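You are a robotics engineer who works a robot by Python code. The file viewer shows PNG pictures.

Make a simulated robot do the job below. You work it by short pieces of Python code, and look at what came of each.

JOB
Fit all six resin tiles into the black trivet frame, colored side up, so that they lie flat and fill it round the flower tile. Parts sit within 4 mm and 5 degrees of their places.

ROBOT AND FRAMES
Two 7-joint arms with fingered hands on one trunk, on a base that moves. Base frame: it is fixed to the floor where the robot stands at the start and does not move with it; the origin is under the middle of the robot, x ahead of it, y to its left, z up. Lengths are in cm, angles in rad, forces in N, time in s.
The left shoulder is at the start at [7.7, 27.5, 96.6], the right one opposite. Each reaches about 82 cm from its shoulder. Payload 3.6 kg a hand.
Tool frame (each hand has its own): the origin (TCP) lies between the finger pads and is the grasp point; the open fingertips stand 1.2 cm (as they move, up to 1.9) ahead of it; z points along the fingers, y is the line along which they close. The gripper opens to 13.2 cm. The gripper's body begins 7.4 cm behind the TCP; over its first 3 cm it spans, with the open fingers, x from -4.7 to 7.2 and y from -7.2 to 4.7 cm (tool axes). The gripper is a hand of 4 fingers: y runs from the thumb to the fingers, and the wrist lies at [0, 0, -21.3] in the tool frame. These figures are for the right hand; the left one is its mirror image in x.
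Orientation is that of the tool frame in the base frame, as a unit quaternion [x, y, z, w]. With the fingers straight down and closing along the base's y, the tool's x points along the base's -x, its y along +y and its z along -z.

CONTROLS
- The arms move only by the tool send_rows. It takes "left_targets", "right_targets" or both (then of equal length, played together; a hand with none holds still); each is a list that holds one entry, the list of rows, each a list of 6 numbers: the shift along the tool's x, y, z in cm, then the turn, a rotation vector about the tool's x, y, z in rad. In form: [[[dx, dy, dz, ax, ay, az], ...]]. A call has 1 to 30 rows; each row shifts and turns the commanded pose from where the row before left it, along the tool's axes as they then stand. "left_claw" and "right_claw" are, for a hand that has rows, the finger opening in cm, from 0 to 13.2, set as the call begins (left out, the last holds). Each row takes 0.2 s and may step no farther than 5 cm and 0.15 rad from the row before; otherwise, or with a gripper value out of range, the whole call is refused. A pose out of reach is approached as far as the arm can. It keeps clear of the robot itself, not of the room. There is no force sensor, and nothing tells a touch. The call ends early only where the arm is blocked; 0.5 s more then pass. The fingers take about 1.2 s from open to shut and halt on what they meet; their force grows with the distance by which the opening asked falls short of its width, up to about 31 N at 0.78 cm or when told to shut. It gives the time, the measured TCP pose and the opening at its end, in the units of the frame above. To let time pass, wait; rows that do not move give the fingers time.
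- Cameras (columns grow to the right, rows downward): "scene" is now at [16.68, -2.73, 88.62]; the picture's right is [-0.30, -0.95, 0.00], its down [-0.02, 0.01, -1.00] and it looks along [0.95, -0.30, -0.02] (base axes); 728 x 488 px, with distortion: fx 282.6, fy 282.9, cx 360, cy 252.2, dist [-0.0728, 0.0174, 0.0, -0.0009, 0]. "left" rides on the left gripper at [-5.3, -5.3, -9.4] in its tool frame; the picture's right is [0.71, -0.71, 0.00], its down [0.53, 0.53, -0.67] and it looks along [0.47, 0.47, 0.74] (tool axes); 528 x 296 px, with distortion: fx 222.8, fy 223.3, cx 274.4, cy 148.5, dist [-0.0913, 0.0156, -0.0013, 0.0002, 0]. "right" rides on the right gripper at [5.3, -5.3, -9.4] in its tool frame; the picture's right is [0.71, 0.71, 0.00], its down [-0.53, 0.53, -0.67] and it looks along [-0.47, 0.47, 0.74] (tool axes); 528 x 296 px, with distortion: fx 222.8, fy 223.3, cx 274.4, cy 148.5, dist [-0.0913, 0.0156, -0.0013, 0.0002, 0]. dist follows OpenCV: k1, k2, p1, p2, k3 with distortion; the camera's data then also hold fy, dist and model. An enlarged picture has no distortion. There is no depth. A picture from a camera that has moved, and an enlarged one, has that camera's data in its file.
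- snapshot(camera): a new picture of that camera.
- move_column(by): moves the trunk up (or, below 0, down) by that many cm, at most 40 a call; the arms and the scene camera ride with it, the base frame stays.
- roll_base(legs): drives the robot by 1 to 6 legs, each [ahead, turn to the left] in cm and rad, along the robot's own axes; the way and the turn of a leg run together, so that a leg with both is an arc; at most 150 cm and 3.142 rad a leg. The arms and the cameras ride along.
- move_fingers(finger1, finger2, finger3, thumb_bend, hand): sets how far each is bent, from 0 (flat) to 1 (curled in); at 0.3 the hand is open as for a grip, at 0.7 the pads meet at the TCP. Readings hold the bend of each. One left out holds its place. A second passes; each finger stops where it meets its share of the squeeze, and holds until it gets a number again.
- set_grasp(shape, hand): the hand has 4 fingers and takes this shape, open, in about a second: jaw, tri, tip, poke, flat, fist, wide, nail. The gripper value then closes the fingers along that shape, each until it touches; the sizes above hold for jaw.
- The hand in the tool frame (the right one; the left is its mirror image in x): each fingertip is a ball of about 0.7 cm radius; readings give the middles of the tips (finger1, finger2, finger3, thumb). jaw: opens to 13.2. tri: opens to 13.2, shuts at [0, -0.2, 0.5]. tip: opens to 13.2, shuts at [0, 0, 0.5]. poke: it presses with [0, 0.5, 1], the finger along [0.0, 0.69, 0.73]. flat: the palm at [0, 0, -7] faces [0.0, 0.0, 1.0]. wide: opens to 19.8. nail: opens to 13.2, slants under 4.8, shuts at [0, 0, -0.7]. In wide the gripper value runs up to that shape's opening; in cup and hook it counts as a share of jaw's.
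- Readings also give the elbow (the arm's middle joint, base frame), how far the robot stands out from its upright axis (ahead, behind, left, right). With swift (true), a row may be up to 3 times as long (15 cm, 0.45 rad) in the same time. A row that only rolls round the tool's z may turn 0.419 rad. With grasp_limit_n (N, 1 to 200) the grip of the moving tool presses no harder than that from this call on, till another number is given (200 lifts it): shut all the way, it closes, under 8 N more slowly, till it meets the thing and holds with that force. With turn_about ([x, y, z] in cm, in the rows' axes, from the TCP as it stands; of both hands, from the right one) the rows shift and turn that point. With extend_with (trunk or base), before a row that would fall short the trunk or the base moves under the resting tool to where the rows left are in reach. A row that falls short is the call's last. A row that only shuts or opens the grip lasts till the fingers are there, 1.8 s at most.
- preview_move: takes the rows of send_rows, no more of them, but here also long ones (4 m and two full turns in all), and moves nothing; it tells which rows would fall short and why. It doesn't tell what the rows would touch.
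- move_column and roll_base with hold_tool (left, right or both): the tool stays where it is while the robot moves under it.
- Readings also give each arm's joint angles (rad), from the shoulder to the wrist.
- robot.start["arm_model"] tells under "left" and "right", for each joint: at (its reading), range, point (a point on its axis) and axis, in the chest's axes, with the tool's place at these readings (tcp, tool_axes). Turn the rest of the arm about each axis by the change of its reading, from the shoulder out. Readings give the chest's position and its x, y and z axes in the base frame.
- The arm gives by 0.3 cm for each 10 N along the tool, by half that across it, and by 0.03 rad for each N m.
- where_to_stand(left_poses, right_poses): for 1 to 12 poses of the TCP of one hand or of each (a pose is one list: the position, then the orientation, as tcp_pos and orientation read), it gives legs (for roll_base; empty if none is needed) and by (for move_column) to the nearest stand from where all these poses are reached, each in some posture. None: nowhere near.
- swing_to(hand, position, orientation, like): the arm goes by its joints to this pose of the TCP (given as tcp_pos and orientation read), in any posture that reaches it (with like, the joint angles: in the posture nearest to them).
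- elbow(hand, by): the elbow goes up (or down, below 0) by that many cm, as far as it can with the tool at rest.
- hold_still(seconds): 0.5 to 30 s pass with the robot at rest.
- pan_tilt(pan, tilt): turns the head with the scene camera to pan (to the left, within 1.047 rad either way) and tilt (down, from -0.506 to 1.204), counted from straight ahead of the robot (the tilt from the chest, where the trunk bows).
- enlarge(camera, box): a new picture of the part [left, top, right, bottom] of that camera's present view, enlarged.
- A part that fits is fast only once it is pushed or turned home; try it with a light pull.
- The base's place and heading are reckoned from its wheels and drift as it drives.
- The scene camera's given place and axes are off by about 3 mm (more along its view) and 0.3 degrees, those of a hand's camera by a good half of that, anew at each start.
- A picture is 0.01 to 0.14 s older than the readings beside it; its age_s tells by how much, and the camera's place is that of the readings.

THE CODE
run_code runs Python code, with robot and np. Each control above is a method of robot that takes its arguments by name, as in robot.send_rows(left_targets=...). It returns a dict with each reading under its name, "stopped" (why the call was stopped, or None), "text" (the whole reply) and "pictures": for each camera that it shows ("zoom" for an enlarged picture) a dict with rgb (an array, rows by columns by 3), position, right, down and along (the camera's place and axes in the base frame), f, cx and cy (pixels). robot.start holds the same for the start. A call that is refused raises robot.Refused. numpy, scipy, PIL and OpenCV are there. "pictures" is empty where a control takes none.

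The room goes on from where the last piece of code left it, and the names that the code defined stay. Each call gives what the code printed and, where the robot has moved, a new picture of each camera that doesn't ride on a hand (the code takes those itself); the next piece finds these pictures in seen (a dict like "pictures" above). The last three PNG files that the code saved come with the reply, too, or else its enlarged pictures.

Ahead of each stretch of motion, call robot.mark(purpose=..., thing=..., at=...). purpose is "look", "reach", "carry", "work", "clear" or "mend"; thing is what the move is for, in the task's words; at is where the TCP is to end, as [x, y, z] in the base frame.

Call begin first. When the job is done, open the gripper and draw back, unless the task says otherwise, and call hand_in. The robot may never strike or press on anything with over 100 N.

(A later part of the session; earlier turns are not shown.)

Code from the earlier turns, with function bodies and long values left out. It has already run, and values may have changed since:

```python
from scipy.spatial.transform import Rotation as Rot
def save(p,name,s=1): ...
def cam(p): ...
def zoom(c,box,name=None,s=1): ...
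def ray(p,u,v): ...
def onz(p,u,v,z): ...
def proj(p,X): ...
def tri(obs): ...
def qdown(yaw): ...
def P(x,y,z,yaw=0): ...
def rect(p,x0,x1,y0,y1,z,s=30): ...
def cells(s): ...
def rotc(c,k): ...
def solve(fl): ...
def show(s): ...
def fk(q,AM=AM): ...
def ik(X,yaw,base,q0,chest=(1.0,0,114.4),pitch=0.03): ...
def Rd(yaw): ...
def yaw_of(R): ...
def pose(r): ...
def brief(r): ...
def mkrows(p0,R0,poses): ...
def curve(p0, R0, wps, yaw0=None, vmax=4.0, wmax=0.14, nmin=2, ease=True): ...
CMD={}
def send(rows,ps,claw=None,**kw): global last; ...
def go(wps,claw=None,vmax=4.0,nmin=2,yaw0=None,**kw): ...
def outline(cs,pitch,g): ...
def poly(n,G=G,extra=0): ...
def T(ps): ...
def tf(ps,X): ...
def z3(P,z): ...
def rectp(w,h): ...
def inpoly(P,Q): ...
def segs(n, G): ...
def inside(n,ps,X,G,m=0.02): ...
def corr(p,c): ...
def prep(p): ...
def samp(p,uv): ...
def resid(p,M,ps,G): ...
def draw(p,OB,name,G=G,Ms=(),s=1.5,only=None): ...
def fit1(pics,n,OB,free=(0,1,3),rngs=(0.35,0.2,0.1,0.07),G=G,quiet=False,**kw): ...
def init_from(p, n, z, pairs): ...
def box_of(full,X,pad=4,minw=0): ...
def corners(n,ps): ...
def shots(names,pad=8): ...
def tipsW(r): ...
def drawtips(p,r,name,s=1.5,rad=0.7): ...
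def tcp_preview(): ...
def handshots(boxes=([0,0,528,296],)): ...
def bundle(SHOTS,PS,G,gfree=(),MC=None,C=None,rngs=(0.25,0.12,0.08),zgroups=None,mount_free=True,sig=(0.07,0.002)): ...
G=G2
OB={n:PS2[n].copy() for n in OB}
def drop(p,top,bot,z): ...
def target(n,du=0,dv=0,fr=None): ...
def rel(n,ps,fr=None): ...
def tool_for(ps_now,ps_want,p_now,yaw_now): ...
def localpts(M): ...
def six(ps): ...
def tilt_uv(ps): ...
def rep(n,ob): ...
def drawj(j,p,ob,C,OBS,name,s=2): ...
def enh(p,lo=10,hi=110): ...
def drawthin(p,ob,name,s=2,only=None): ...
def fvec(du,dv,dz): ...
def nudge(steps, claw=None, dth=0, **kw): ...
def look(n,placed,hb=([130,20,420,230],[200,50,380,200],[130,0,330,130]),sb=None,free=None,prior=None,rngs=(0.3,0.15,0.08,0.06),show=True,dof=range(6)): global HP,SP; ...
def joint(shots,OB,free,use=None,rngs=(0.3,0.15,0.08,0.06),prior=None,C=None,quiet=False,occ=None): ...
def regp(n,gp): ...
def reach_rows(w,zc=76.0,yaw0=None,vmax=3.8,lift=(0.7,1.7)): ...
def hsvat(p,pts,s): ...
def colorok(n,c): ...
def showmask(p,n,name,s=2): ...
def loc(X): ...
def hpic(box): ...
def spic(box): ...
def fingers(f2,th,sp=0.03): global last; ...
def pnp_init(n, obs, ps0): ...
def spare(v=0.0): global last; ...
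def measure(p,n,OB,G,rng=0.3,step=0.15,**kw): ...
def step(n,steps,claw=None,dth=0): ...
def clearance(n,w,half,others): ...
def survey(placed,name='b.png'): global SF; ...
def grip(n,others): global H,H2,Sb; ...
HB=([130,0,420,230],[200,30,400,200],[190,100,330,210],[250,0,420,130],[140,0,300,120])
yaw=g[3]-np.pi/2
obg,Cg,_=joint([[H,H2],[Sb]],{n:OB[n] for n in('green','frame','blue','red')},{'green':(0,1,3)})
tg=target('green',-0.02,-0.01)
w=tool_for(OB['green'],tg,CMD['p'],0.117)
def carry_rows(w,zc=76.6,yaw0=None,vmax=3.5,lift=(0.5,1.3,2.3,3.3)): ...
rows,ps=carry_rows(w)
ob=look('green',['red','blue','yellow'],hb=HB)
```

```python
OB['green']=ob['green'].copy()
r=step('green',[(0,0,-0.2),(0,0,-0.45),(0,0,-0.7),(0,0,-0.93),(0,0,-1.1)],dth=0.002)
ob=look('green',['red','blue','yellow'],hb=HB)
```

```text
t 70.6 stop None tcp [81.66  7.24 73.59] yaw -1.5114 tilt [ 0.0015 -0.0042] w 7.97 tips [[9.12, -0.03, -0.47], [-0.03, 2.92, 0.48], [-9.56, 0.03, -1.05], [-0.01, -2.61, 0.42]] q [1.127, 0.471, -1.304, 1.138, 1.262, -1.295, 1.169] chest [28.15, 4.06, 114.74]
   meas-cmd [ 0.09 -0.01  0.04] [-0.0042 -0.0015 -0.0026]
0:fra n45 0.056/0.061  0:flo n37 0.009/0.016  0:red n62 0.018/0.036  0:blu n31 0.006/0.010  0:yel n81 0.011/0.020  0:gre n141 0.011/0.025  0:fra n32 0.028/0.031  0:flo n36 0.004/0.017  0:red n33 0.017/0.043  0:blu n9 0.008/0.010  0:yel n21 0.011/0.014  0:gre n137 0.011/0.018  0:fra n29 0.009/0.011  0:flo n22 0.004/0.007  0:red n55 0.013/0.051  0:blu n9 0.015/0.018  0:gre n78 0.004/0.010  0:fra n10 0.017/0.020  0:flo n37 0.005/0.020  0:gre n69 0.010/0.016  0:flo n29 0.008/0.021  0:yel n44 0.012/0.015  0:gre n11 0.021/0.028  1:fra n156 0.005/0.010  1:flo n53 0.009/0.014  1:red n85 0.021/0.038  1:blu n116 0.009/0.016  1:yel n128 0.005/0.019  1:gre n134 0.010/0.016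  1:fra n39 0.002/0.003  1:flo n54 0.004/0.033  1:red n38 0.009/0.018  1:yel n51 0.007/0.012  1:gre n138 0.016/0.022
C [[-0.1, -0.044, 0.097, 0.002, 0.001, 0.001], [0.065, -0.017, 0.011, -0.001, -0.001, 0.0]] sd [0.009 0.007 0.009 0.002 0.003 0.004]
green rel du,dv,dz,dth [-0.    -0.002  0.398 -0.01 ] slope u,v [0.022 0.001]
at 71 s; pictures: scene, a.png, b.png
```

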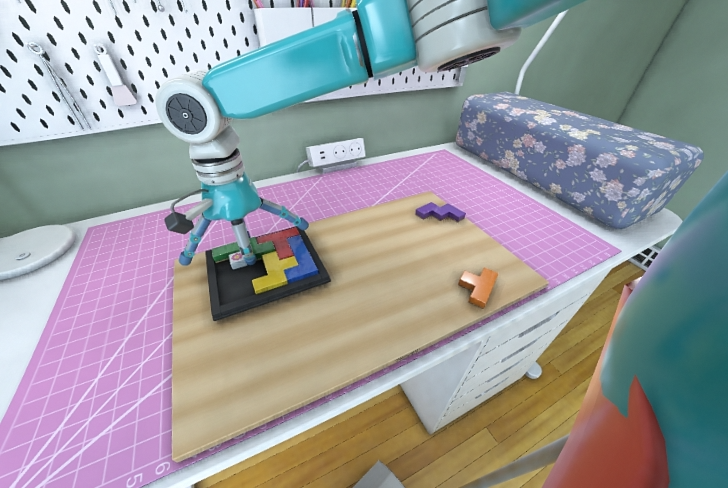

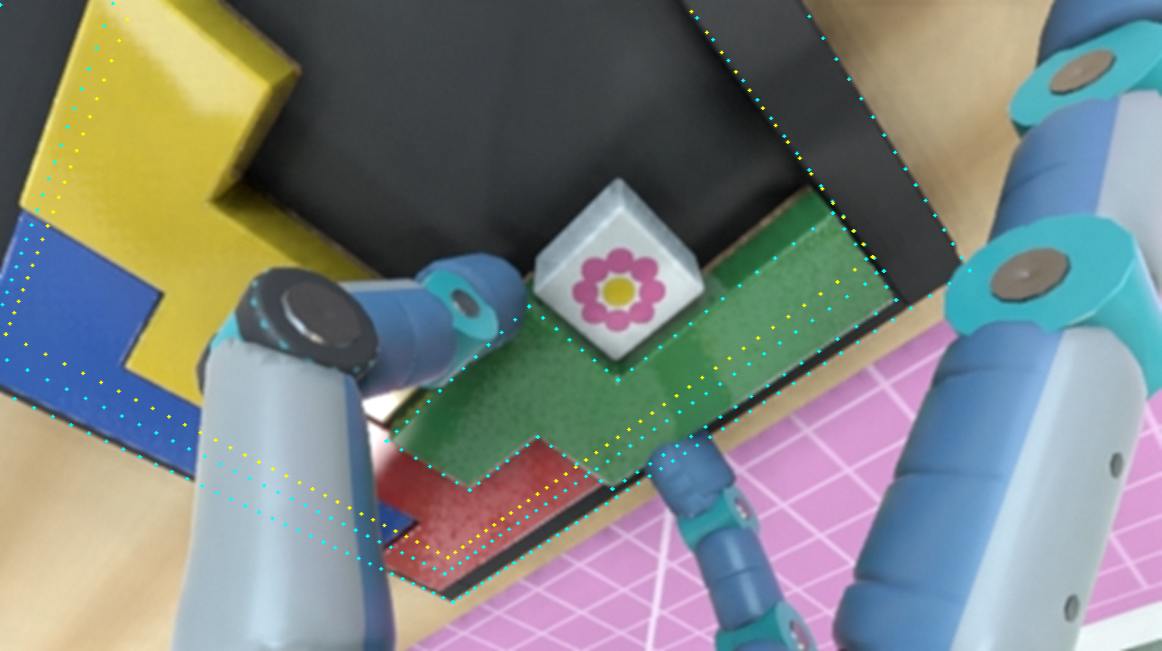

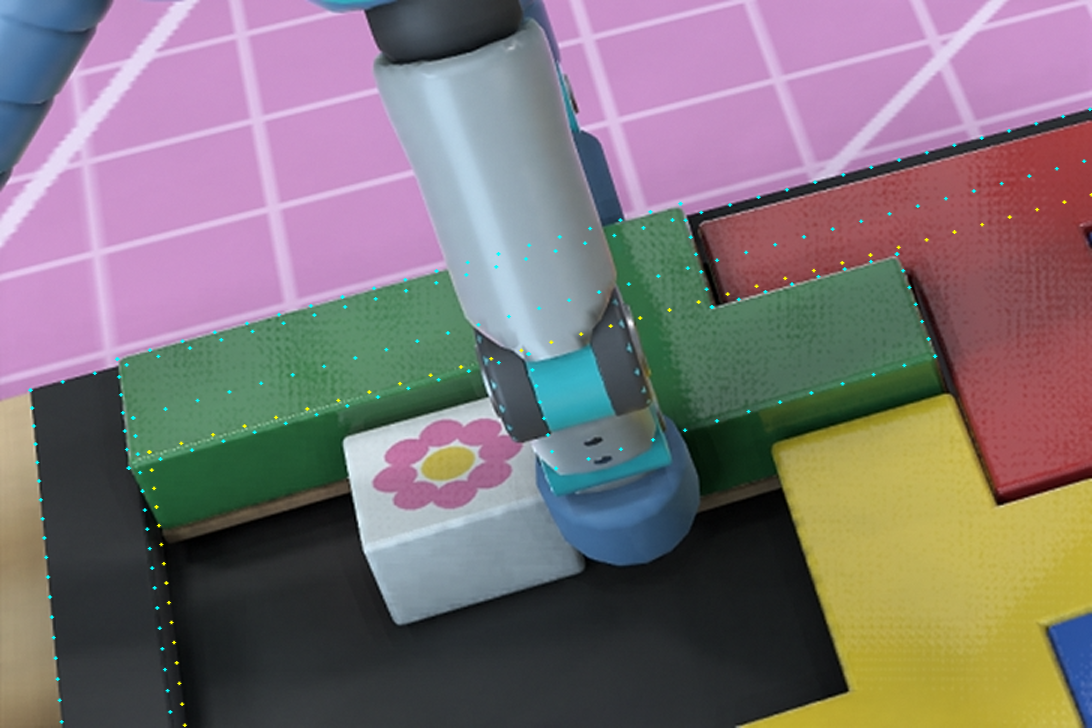

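```python
OB['green']=ob['green'].copy()
r=step('green',[(-0.01,0.03,-0.06)],dth=0.003)
robot.mark(purpose='clear',thing='green tile',at=[float(CMD['p'][0]),float(CMD['p'][1]),75.5])
r=nudge([(0,0,0)],claw=5.3)
OB['green']=target('green')
Sq=spic([200,220,300,285]);drawthin(Sq,OB,'c.png',1.5,only=['green'])
```

```text
t 71.2 stop None tcp [81.73  7.27 73.53] yaw -1.5114 tilt [ 0.0015 -0.0042] w 7.97 tips [[9.12, -0.03, -0.47], [-0.03, 2.92, 0.48], [-9.56, 0.03, -1.05], [-0.01, -2.61, 0.42]] q [1.127, 0.469, -1.304, 1.131, 1.262, -1.293, 1.166] chest [28.14, 4.05, 114.74]
   meas-cmd [0.13 0.01 0.04] [-0.0042 -0.0016 -0.0056]
t 72.3 stop None tcp [81.73  7.3  73.54] yaw -1.5114 tilt [ 0.0029 -0.0027] w 5.22 tips [[9.12, -0.03, -0.47], [-0.02, 3.43, 0.51], [-9.39, -0.02, -0.97], [0.0, -3.14, 0.48]] q [1.127, 0.469, -1.304, 1.133, 1.262, -1.293, 1.166] chest [28.14, 4.06, 114.74]
   meas-cmd [0.13 0.04 0.05] [-0.0027 -0.0029 -0.0056]
at 72 s; pictures: scene, c.png
```

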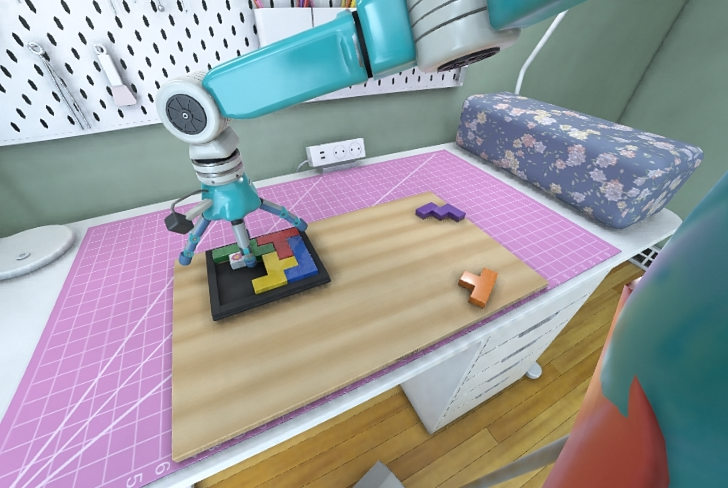

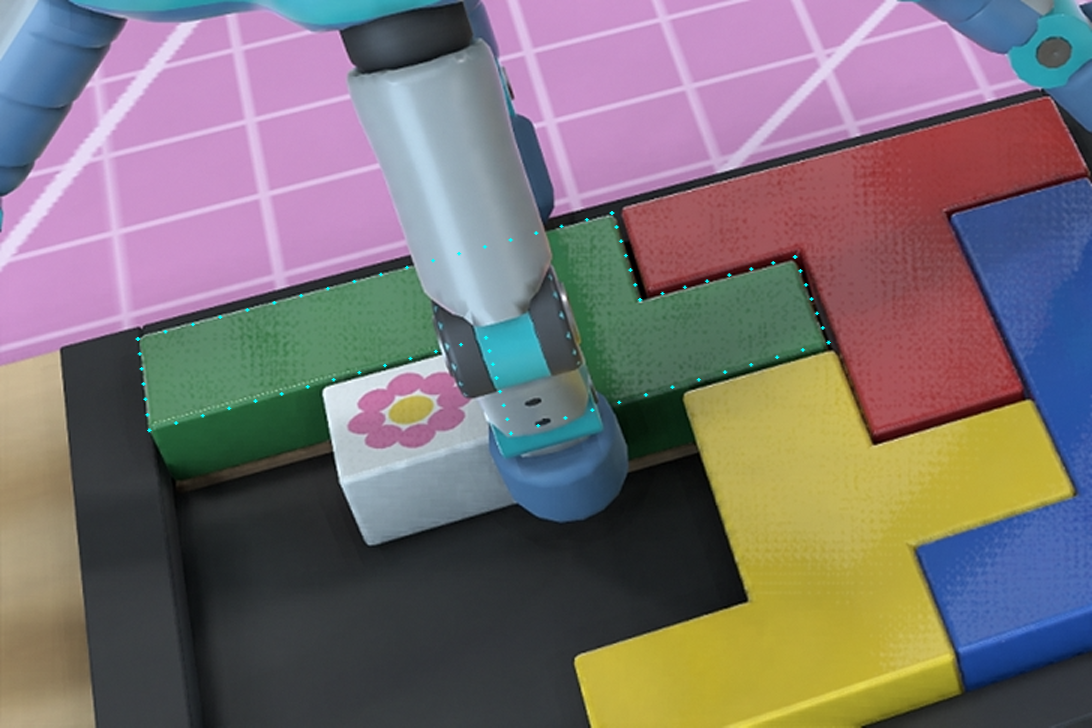

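```python
regp('purple',(1.06,0.5))
g=OB['purple'];yaw=g[3]-np.pi/2
w=[g[0],g[1],73.8,yaw]
CMD['p']=CMD['p']+np.array([0.06,0.0,0.04])
r=nudge([(0,0,0.6),(0,0,1.5)])
rows,ps=reach_rows(w,lift=(0.7,),zc=76.3);print(len(rows),robot.preview_move(right_targets=[rows])['text'])
robot.mark(purpose='reach',thing='purple tile',at=[float(w[0]),float(w[1]),72.2])
r=send(rows,ps,claw=6.2)
ob,C_,OBS=survey(['red','blue','yellow','green'])
H=hpic([130,0,420,230]);H2=hpic([200,30,400,200]);Sb=spic([395,180,490,245])
obg,Cg,_=joint([[H,H2],[Sb]],{n:OB[n] for n in('purple',)},{'purple':(0,1,3)});print(obg['purple'],OB['purple'])
drawthin(corr(H,Cg[0]),obg,'a.png',2);drawthin(corr(Sb,Cg[1]),obg,'c.png',1.5)
```

```text
t 73.4 stop None tcp [81.62  7.28 74.89] yaw -1.5029 tilt [ 0.0016 -0.0042] w 5.33 tips [[9.55, 0.01, -0.9], [0.01, 3.31, 0.54], [-9.67, 0.02, -1.06], [-0.02, -3.21, 0.46]] q [1.155, 0.496, -1.318, 1.173, 1.29, -1.306, 1.178] chest [28.15, 4.06, 114.74]
   meas-cmd [-0.04  0.02 -0.14] [-0.0042 -0.0016  0.0028]
15 every row is in reach
right fingertips at the last pose, as now bent (base frame): [[71.9, -33.4, 74.7], [80.3, -27.7, 73.3], [90.5, -28.3, 74.8], [82.0, -34.1, 73.3]]
t 76.8 stop None tcp [ 81.17 -30.93  73.75] yaw 0.2728 tilt [-0.0003  0.002 ] w 6.22 tips [[9.66, 0.04, -0.94], [-0.02, 3.72, 0.46], [-9.54, -0.07, -0.91], [0.04, -3.8, 0.5]] q [0.829, 1.405, -1.389, 1.595, 1.511, -0.935, -1.115] chest [28.12, 4.1, 114.62]
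   meas-cmd [-0.12 -0.07 -0.05] [0.002  0.0003 0.0041]
0:fra n190 0.004/0.008  0:flo n64 0.006/0.019  0:red n95 0.008/0.011  0:blu n113 0.006/0.010  0:yel n128 0.009/0.013  0:gre n163 0.013/0.022  0:fra n62 0.002/0.004  0:flo n20 0.008/0.018  0:red n120 0.007/0.026  0:blu n113 0.002/0.017  0:yel n81 0.003/0.005  0:gre n97 0.006/0.034  0:fra n41 0.005/0.009  0:red n24 0.012/0.037  0:blu n83 0.007/0.021  0:yel n116 0.005/0.022  0:gre n28 0.034/0.038  0:fra n76 0.005/0.007  0:flo n64 0.005/0.019  0:red n28 0.030/0.042  0:yel n102 0.004/0.018  0:gre n177 0.007/0.035  0:fra n90 0.007/0.010  0:flo n9 0.012/0.014  0:yel n67 0.008/0.030
C [[0.033, -0.056, -0.012, -0.001, -0.0, -0.001]] sd [0.011 0.006 0.002 0.01  0.006 0.001]
red rel du,dv,dz,dth [ 0.017  0.064 -0.011 -0.006] slope u,v [-0.  0.]
blue rel du,dv,dz,dth [-0.026 -0.032 -0.     0.002] slope u,v [-0.  0.]
yellow rel du,dv,dz,dth [ 0.047 -0.103 -0.     0.001] slope u,v [-0.  0.]
green rel du,dv,dz,dth [-0.011 -0.033 -0.    -0.013] slope u,v [-0.  0.]
flower rel du,dv,dz,dth [-0.004 -0.034 -0.    -0.002] slope u,v [-0.  0.]
0:pur n90 0.009/0.029  0:pur n90 0.009/0.023  1:pur n191 0.008/0.026
C [[-0.036, 0.023, -0.029, -0.001, -0.001, 0.001], [-0.007, 0.032, -0.017, -0.001, 0.0, -0.002]] sd [0.094 0.091 0.003]
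[ 81.19986559 -30.7689559   71.91537483   1.84011035   0.
   0.        ] [ 81.28666832 -30.85711312  71.91537483   1.83950153]
at 77 s; pictures: scene, b.png, a.png, c.png
```

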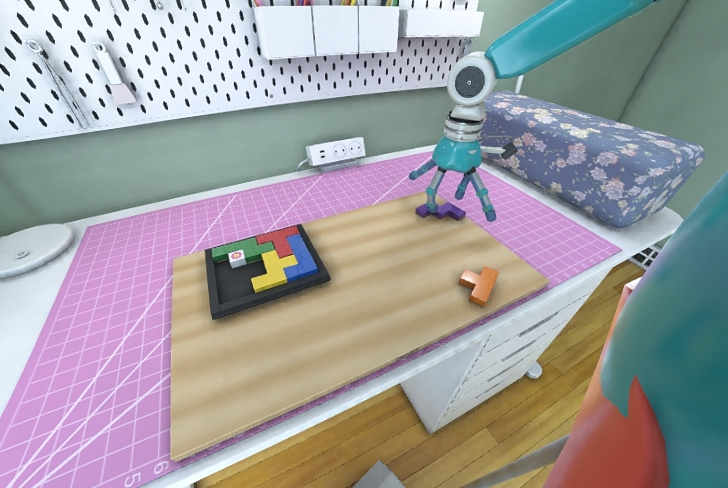

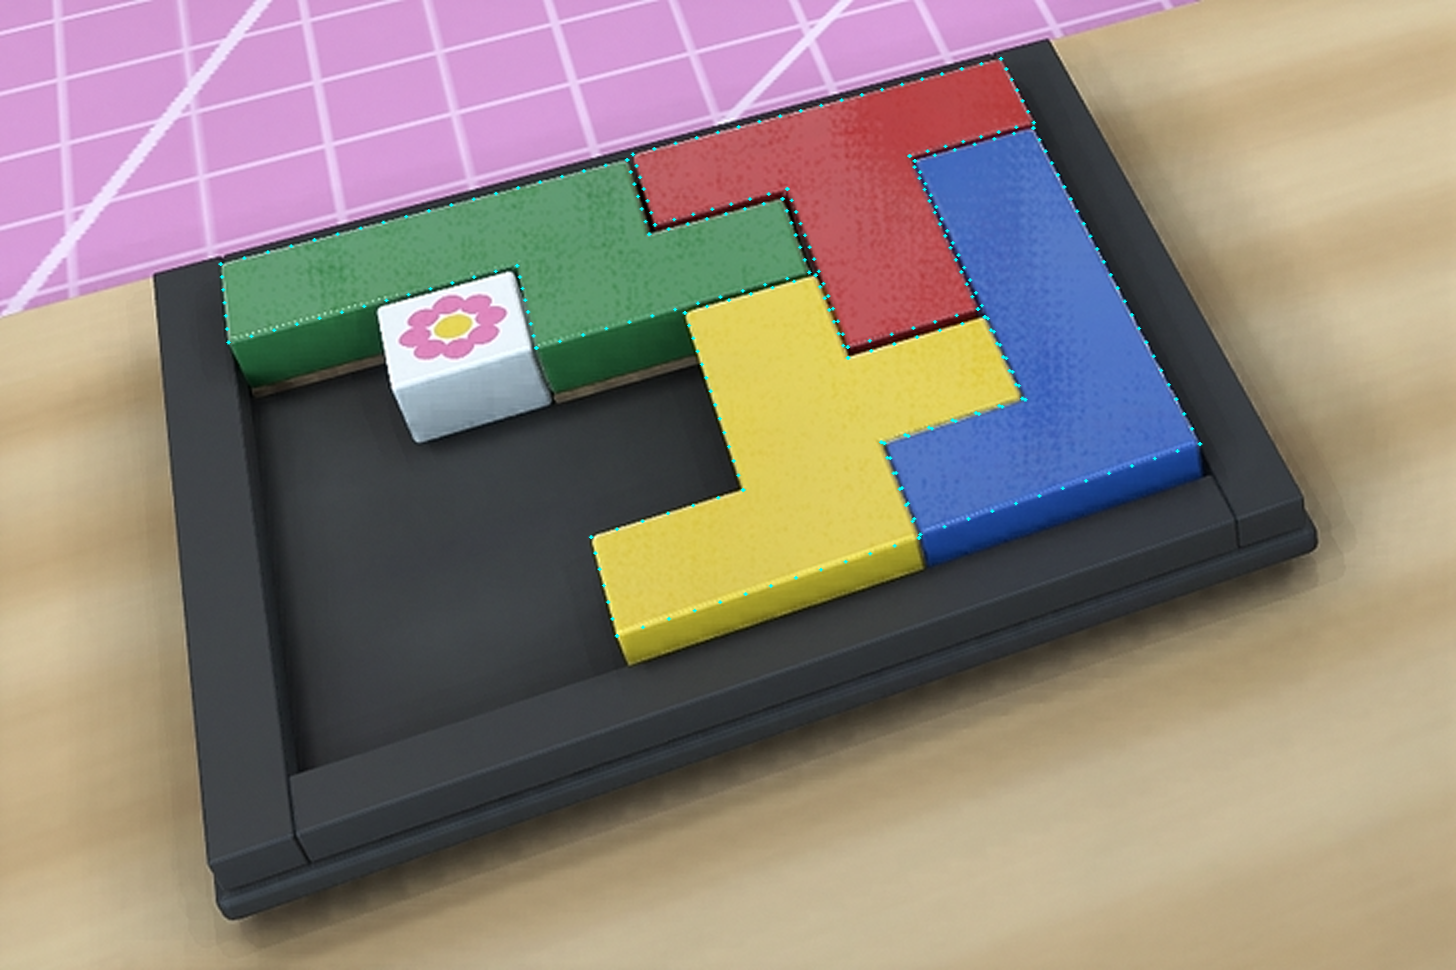

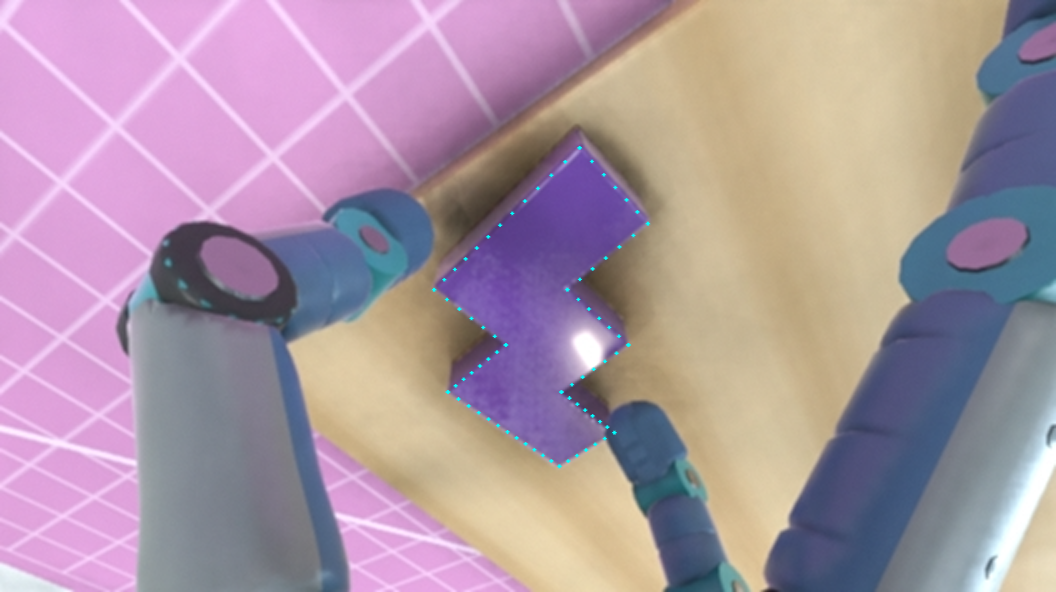

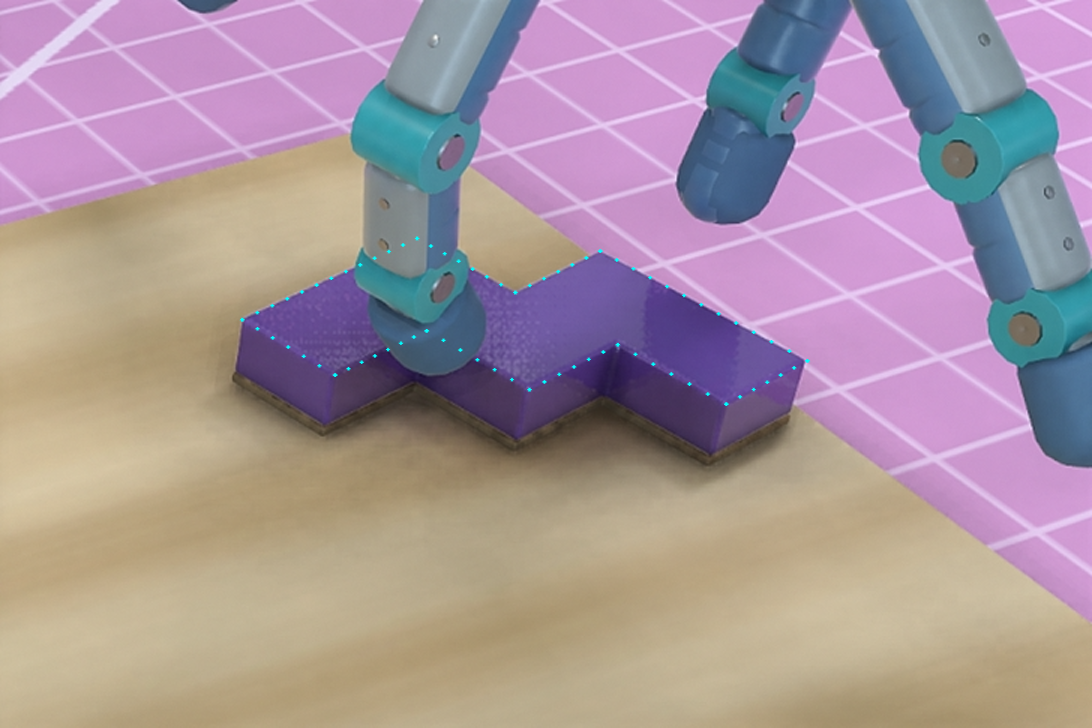

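```python
for m in('red','blue','yellow','green'): OB[m]=ob[m][:4].copy()
OB['purple']=obg['purple'][:4].copy()
print(tcp_preview()[[1,3]].mean(0),CMD['p'])
CMD['p']=np.array([81.19,-30.89,73.77]);g=OB['purple']
r=go([(g[0],g[1]-0.02,73.2,yaw),(g[0],g[1]-0.02,72.29,yaw)],vmax=0.8)
ob=grip('purple',[])
```

```text
[ 81.2 -30.9  73.3] [ 81.28666832 -30.85711312  73.8       ]
t 77.5 stop None tcp [ 81.16 -30.78  72.31] yaw 0.2708 tilt [-0.0023  0.0017] w 6.22 tips [[9.66, 0.04, -0.94], [-0.02, 3.72, 0.46], [-9.54, -0.07, -0.91], [0.04, -3.8, 0.5]] q [0.812, 1.372, -1.395, 1.56, 1.499, -0.918, -1.117] chest [28.12, 4.09, 114.62]
   meas-cmd [-0.04  0.01  0.02] [0.0017 0.0022 0.0021]
t 78.8 stop None tcp [ 81.19 -30.79  72.34] yaw 0.2708 tilt [-0.0003  0.002 ] w 4.37 tips [[9.41, -0.06, -0.84], [-0.01, 2.83, 0.46], [-9.33, 0.04, -0.73], [-0.01, -2.71, 0.53]] q [0.812, 1.372, -1.395, 1.56, 1.499, -0.916, -1.115] chest [28.13, 4.09, 114.62]
   meas-cmd [-0.01 -0.    0.05] [0.002  0.0003 0.0021]
[0.08, 0.57, 0.09, 0.57]
t 79.8 stop None tcp [ 81.19 -30.77  72.33] yaw 0.2708 tilt [-0.0023  0.0017] w 8.77 tips [[9.77, 0.02, -1.05], [-0.04, 2.8, 0.4], [-9.76, -0.04, -1.1], [0.04, -2.67, 0.56]] q [0.812, 1.372, -1.395, 1.56, 1.499, -0.916, -1.115] chest [28.13, 4.09, 114.62]
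   bend [0.0, 0.58, 0.0, 0.57] fingers
0:pur n83 0.013/0.026  0:pur n82 0.011/0.017  1:pur n191 0.008/0.027
C [[0.006, 0.008, -0.019, -0.001, -0.001, 0.001], [-0.005, 0.01, 0.018, -0.001, -0.001, -0.001]] sd [0.094 0.099 0.104 0.004 0.004 0.005]
[ 8.1259e+01 -3.0680e+01  7.1929e+01  1.8410e+00 -1.0000e-03  1.8000e-02] [-0.018  0.003] was [ 81.2   -30.769  71.915   1.84 ]
at 80 s; pictures: scene, a.png, b.png
```

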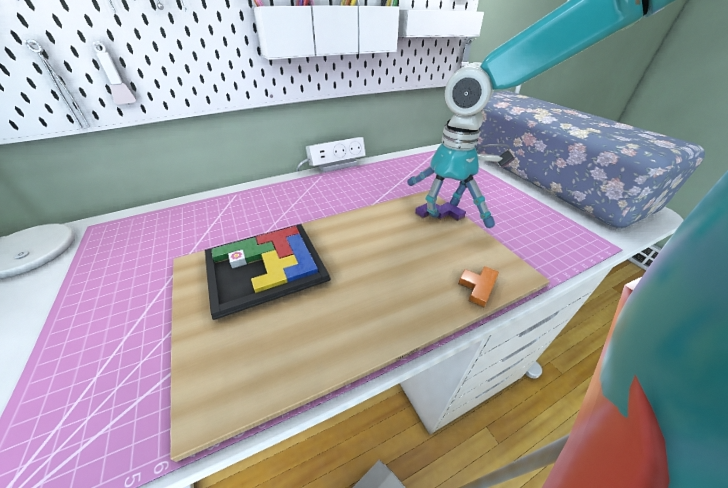

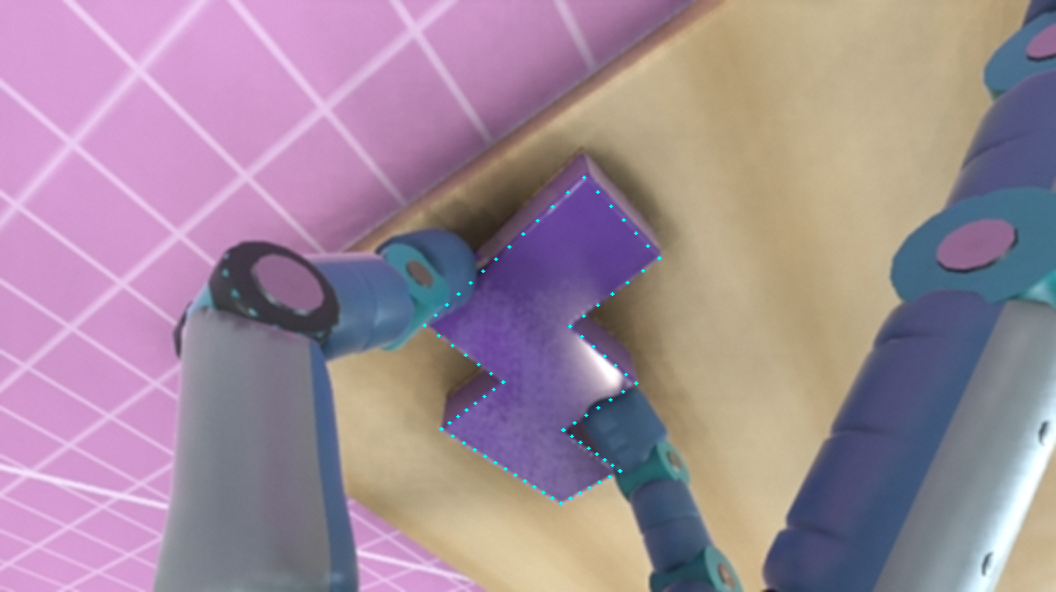

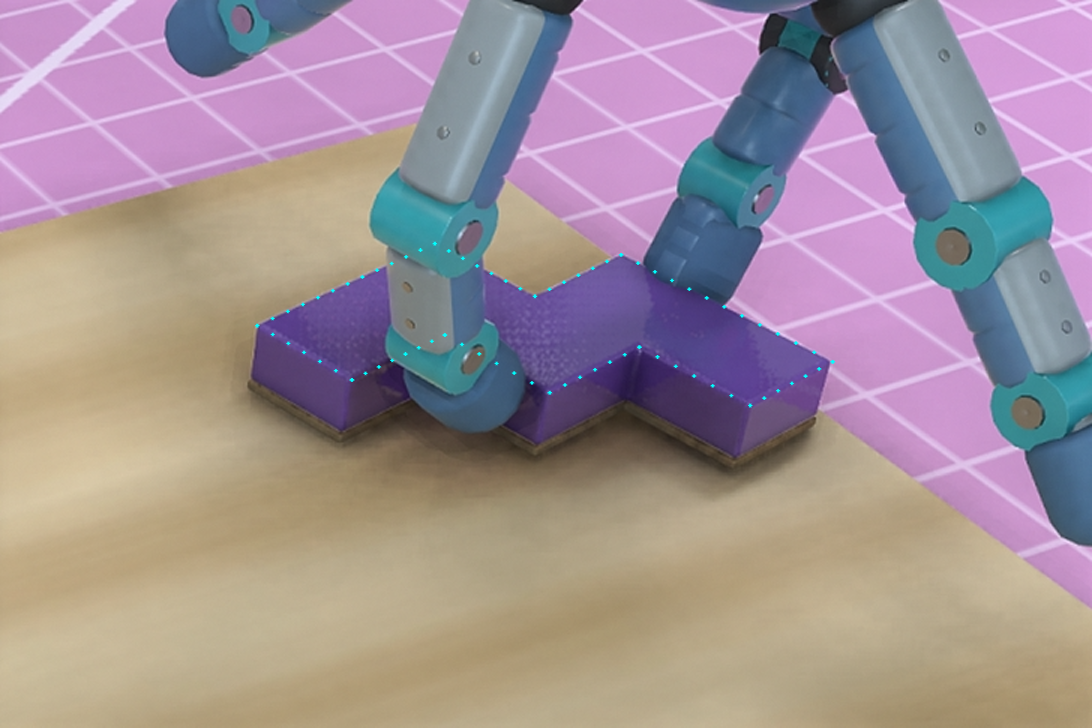

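```python
OB['purple']=ob['purple'][:4].copy()
CMD['p']=np.array([81.19,-30.78,72.32]);CMD['R']=Rot.from_rotvec([0.0015,0.001,0])*Rd(0.270)
tg=target('purple',0.02,-0.04);tg[2]+=1.75
w=tool_for(OB['purple'],tg,CMD['p'],0.270);print(tg,w)
robot.mark(purpose='carry',thing='purple tile',at=[float(w[0]),float(w[1]),float(w[2]-1.5)])
def inhand(n,ps):
    H=hpic([130,0,420,230]);H2=hpic([200,30,400,200]);q,_=fit1([H,H2],n,{n:six(ps)},free=range(6),G=G,rngs=(0.4,0.2,0.1),quiet=True)
    M=np.array([H['right'],H['down'],H['along']]);return q,M@(q[:3]-H['position'])
q0_,c0=inhand('purple',OB['purple'])
r=nudge([(0,0,0.4),(0,0,1.0)])
q1_,c1=inhand('purple',OB['purple']+[0,0,1,0]);print(q0_.round(3),q1_.round(3),(c1-c0).round(3),tilt_uv(q1_))
if np.linalg.norm(c1-c0)<0.15 and np.abs(tilt_uv(q1_)).max()<0.06:
    rows,ps=carry_rows(w,lift=(0.8,1.8));print(len(rows),robot.preview_move(right_targets=[rows])['text'])
    r=send(rows,ps)
    OB['purple']=tg.copy()
    ob=look('purple',['red','blue','yellow','green'],hb=HB)
```

```text
[7.42749368e+01 8.50840498e+00 7.48413446e+01 6.88827122e-02] [74.19121955  8.59617723 75.23213816 -1.50201142]
t 80.6 stop None tcp [ 81.18 -30.68  73.3 ] yaw 0.2708 tilt [-0.0003  0.002 ] w 8.77 tips [[9.77, 0.02, -1.05], [-0.04, 2.8, 0.4], [-9.76, -0.04, -1.1], [0.04, -2.67, 0.56]] q [0.824, 1.391, -1.386, 1.583, 1.504, -0.935, -1.112] chest [28.13, 4.1, 114.62]
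   meas-cmd [-0.01  0.1  -0.02] [ 0.0005 -0.0007  0.0008]
[ 8.1238e+01 -3.0736e+01  7.1969e+01  1.8420e+00 -5.0000e-03  2.6000e-02] [ 8.1367e+01 -3.0688e+01  7.3036e+01  1.8430e+00 -5.0000e-03  2.8000e-02] [-0.004 -0.001  0.038] [-0.02791585  0.00273921]
18 every row is in reach
right fingertips at the last pose, as now bent (base frame): [[73.5, 18.4, 76.2], [77.0, 8.8, 74.8], [74.9, -1.2, 76.3], [71.6, 8.4, 74.7]]
t 84.7 stop None tcp [74.12  8.78 75.14] yaw -1.5029 tilt [0.0014 0.0015] w 8.77 tips [[9.77, 0.02, -1.05], [-0.04, 2.8, 0.4], [-9.76, -0.04, -1.1], [0.04, -2.67, 0.56]] q [1.093, 0.511, -1.304, 1.464, 1.178, -1.374, 1.435] chest [28.17, 4.01, 114.92]
   meas-cmd [-0.07  0.18 -0.09] [ 0.0015 -0.0014 -0.0009]
0:fra n45 0.008/0.032  0:flo n30 0.022/0.044  0:red n65 0.129/0.142  0:blu n48 0.017/0.025  0:yel n57 0.010/0.020  0:gre n95 0.013/0.032  0:pur n82 0.013/0.040  0:fra n57 0.012/0.026  0:flo n31 0.005/0.023  0:yel n59 0.006/0.012  0:gre n73 0.019/0.024  0:pur n86 0.010/0.029  0:fra n9 0.015/0.016  0:flo n30 0.009/0.014  0:red n49 0.015/0.022  0:blu n15 0.015/0.019  0:yel n63 0.009/0.015  0:gre n41 0.021/0.029  0:pur n85 0.010/0.023  0:fra n33 0.006/0.008  0:pur n19 0.003/0.007  0:fra n18 0.006/0.011  0:pur n10 0.002/0.005  1:fra n166 0.007/0.018  1:red n67 0.005/0.008  1:blu n83 0.008/0.016  1:yel n128 0.011/0.019  1:gre n79 0.009/0.014  1:pur n145 0.009/0.021  1:fra n104 0.009/0.022  1:red n42 0.012/0.030  1:blu n15 0.017/0.032  1:yel n116 0.006/0.030  1:gre n82 0.004/0.008  1:pur n146 0.011/0.024
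C [[-0.051, -0.051, 0.018, 0.001, -0.001, 0.001], [0.037, -0.069, -0.005, -0.001, -0.0, -0.001]] sd [0.015 0.007 0.013 0.002 0.005 0.003]
purple rel du,dv,dz,dth [ 0.033 -0.11   1.851 -0.008] slope u,v [-0.035  0.016]
at 85 s; pictures: scene, a.png, b.png
```

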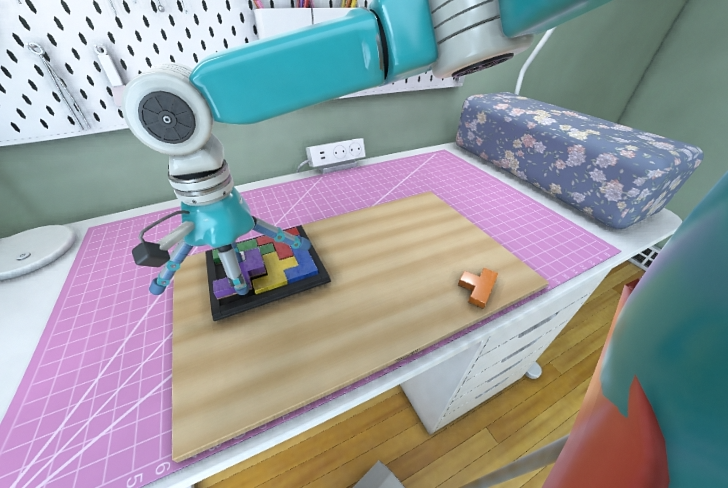

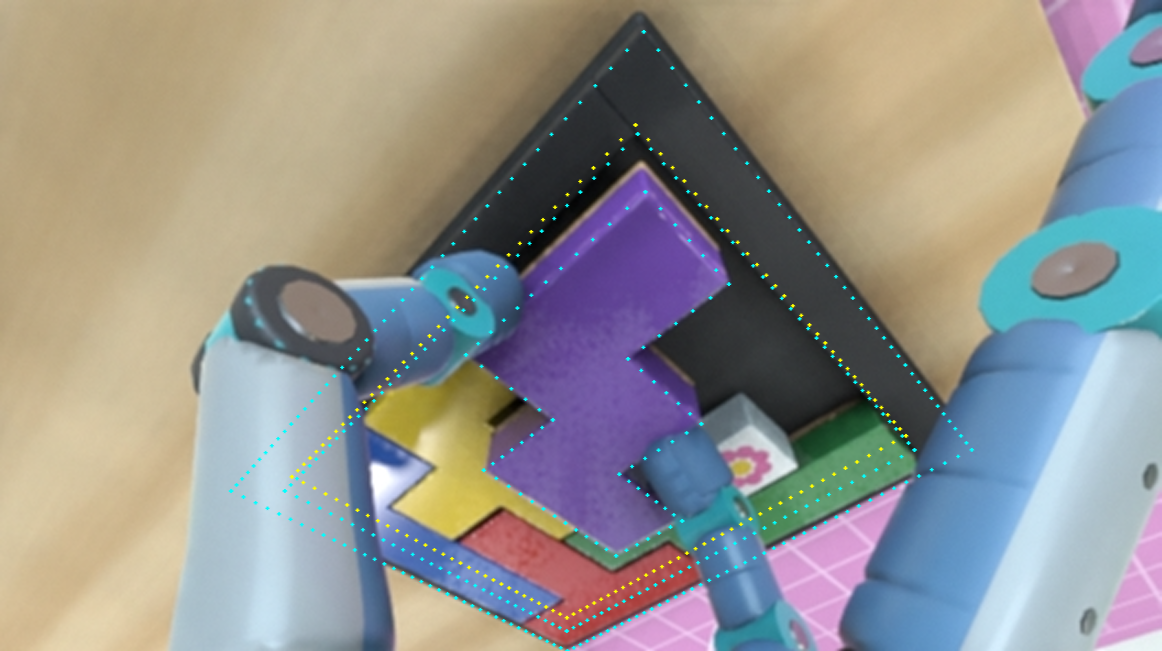

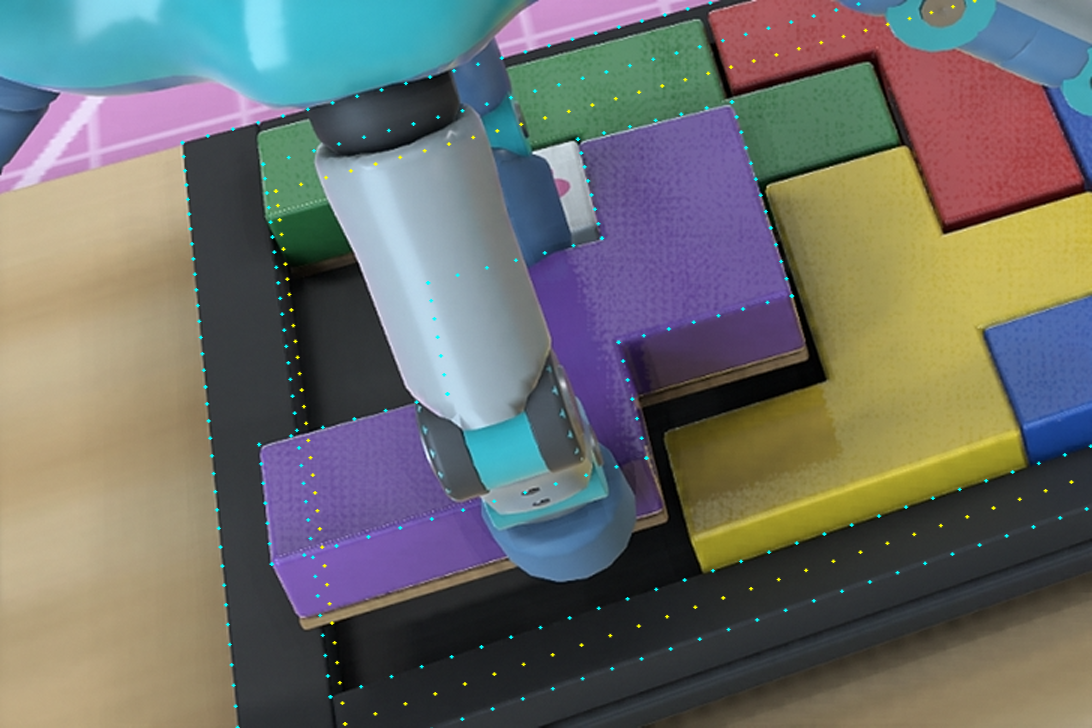

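```python
OB['purple']=ob['purple'].copy()
r=step('purple',[(0.02,0.04,-0.15),(0.04,0.06,-0.3)],dth=0.006)
ob=look('purple',['red','blue','yellow','green'],hb=HB)
```

```text
t 85.4 stop None tcp [74.2   8.62 74.82] yaw -1.4945 tilt [-0.0015  0.0014] w 8.77 tips [[9.77, 0.02, -1.05], [-0.04, 2.8, 0.4], [-9.76, -0.04, -1.1], [0.04, -2.67, 0.56]] q [1.091, 0.508, -1.306, 1.452, 1.178, -1.368, 1.419] chest [28.17, 4.01, 114.92]
   meas-cmd [-0.05  0.06 -0.11] [0.0014 0.0015 0.0016]
0:fra n40 0.005/0.015  0:flo n23 0.016/0.026  0:red n57 0.072/0.132  0:blu n55 0.024/0.036  0:yel n63 0.008/0.015  0:gre n96 0.020/0.036  0:pur n84 0.010/0.035  0:fra n53 0.006/0.027  0:flo n23 0.004/0.013  0:blu n8 0.051/0.056  0:yel n63 0.006/0.013  0:gre n69 0.016/0.023  0:pur n85 0.008/0.025  0:fra n8 0.009/0.016  0:flo n21 0.012/0.013  0:red n41 0.020/0.024  0:blu n15 0.023/0.037  0:yel n58 0.009/0.017  0:gre n43 0.017/0.026  0:pur n83 0.009/0.022  0:fra n32 0.004/0.009  0:pur n19 0.002/0.006  0:fra n16 0.007/0.010  0:pur n10 0.001/0.005  1:fra n157 0.006/0.015  1:flo n5 0.004/0.008  1:red n65 0.007/0.011  1:blu n82 0.008/0.018  1:yel n128 0.010/0.025  1:gre n83 0.010/0.016  1:pur n145 0.009/0.016  1:fra n93 0.009/0.019  1:flo n6 0.009/0.010  1:red n37 0.016/0.032  1:blu n14 0.018/0.020  1:yel n110 0.008/0.033  1:gre n84 0.006/0.011  1:pur n146 0.009/0.019
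C [[-0.125, -0.041, -0.015, 0.004, -0.001, -0.0], [0.023, -0.044, -0.011, -0.001, -0.0, -0.001]] sd [0.015 0.007 0.012 0.002 0.005 0.003]
purple rel du,dv,dz,dth [ 8.100e-02 -1.000e-03  1.525e+00 -0.000e+00] slope u,v [-0.034  0.013]
at 85 s; pictures: scene, a.png, b.png
```

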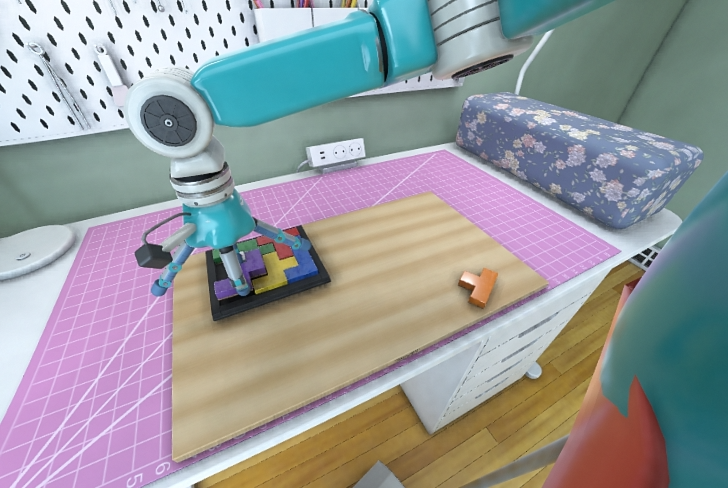

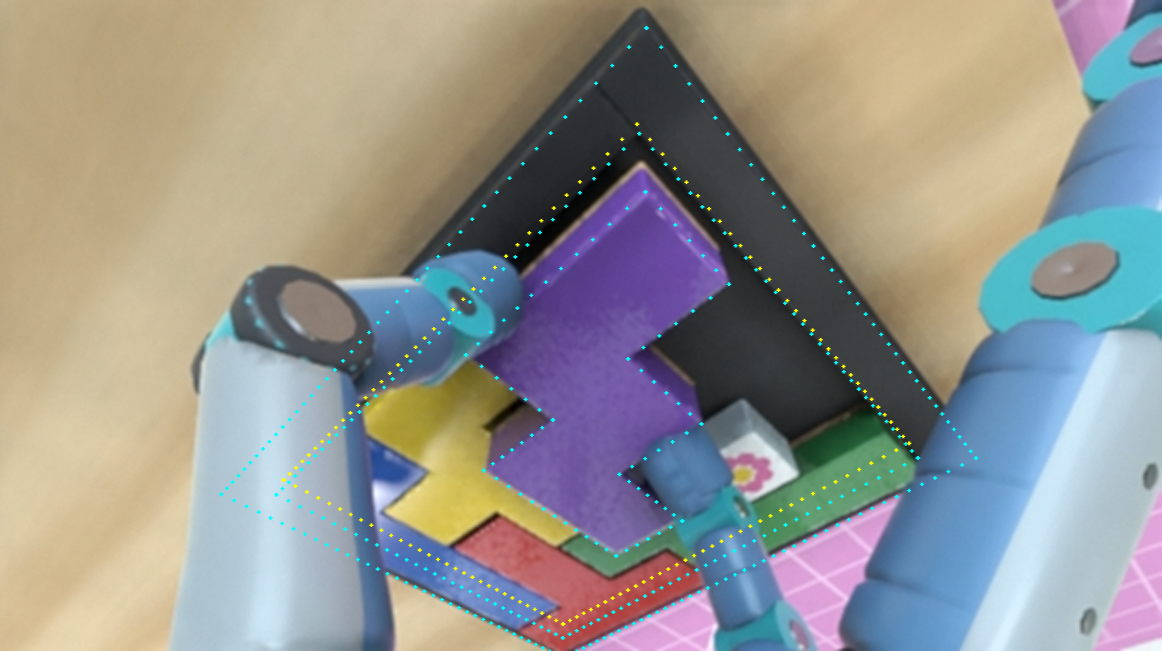

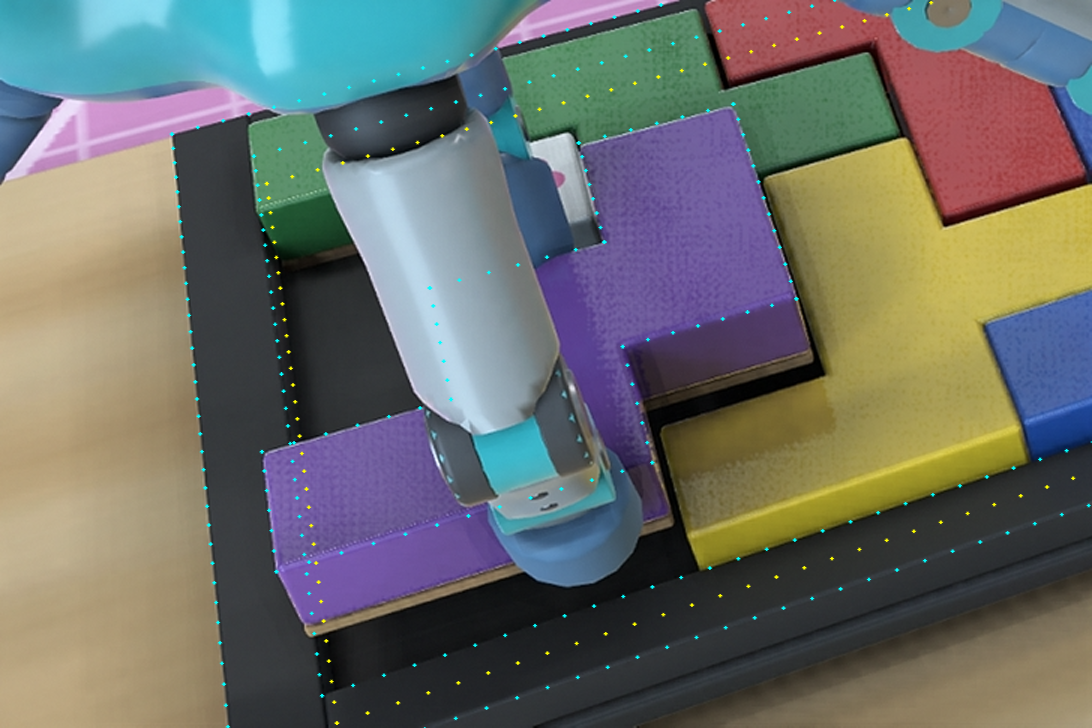

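```python
OB['purple']=ob['purple'].copy()
r=step('purple',[(0,-0.05,-0.05),(0,-0.05,-0.3),(0,-0.05,-0.55),(0,-0.05,-0.8),(0.01,-0.05,-1.03),(0.04,-0.08,-1.22)])
ob=look('purple',['red','blue','yellow','green'],hb=HB)
```

```text
t 86.9 stop None tcp [74.26  8.5  73.55] yaw -1.4945 tilt [-0.0015  0.0014] w 8.77 tips [[9.77, 0.02, -1.05], [-0.04, 2.8, 0.4], [-9.76, -0.04, -1.1], [0.04, -2.67, 0.56]] q [1.073, 0.494, -1.316, 1.426, 1.161, -1.347, 1.408] chest [28.17, 4.02, 114.92]
   meas-cmd [ 0.08 -0.01 -0.16] [0.0014 0.0015 0.0016]
0:fra n29 0.007/0.014  0:flo n18 0.005/0.013  0:red n33 0.014/0.037  0:blu n27 0.046/0.095  0:yel n71 0.006/0.014  0:gre n84 0.019/0.091  0:pur n82 0.010/0.029  0:fra n28 0.007/0.014  0:flo n20 0.007/0.012  0:blu n13 0.006/0.047  0:yel n25 0.004/0.008  0:gre n34 0.010/0.015  0:pur n86 0.006/0.022  0:flo n13 0.019/0.024  0:red n12 0.016/0.021  0:blu n11 0.003/0.006  0:yel n72 0.009/0.013  0:pur n83 0.007/0.024  0:fra n20 0.003/0.009  0:pur n17 0.003/0.008  0:fra n7 0.004/0.015  0:pur n10 0.003/0.007  1:fra n128 0.007/0.022  1:flo n6 0.012/0.026  1:red n49 0.006/0.008  1:blu n96 0.009/0.020  1:yel n128 0.012/0.033  1:gre n53 0.013/0.021  1:pur n135 0.013/0.021  1:fra n76 0.012/0.027  1:flo n9 0.005/0.020  1:red n16 0.029/0.039  1:blu n22 0.025/0.033  1:yel n115 0.015/0.040  1:gre n59 0.006/0.023  1:pur n136 0.011/0.021
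C [[-0.127, 0.007, -0.238, 0.004, -0.001, 0.001], [-0.02, -0.054, -0.038, -0.001, 0.001, -0.002]] sd [0.018 0.007 0.014 0.002 0.006 0.004]
purple rel du,dv,dz,dth [ 0.093 -0.034  0.291  0.006] slope u,v [-0.038  0.009]
at 87 s; pictures: scene, a.png, b.png
```

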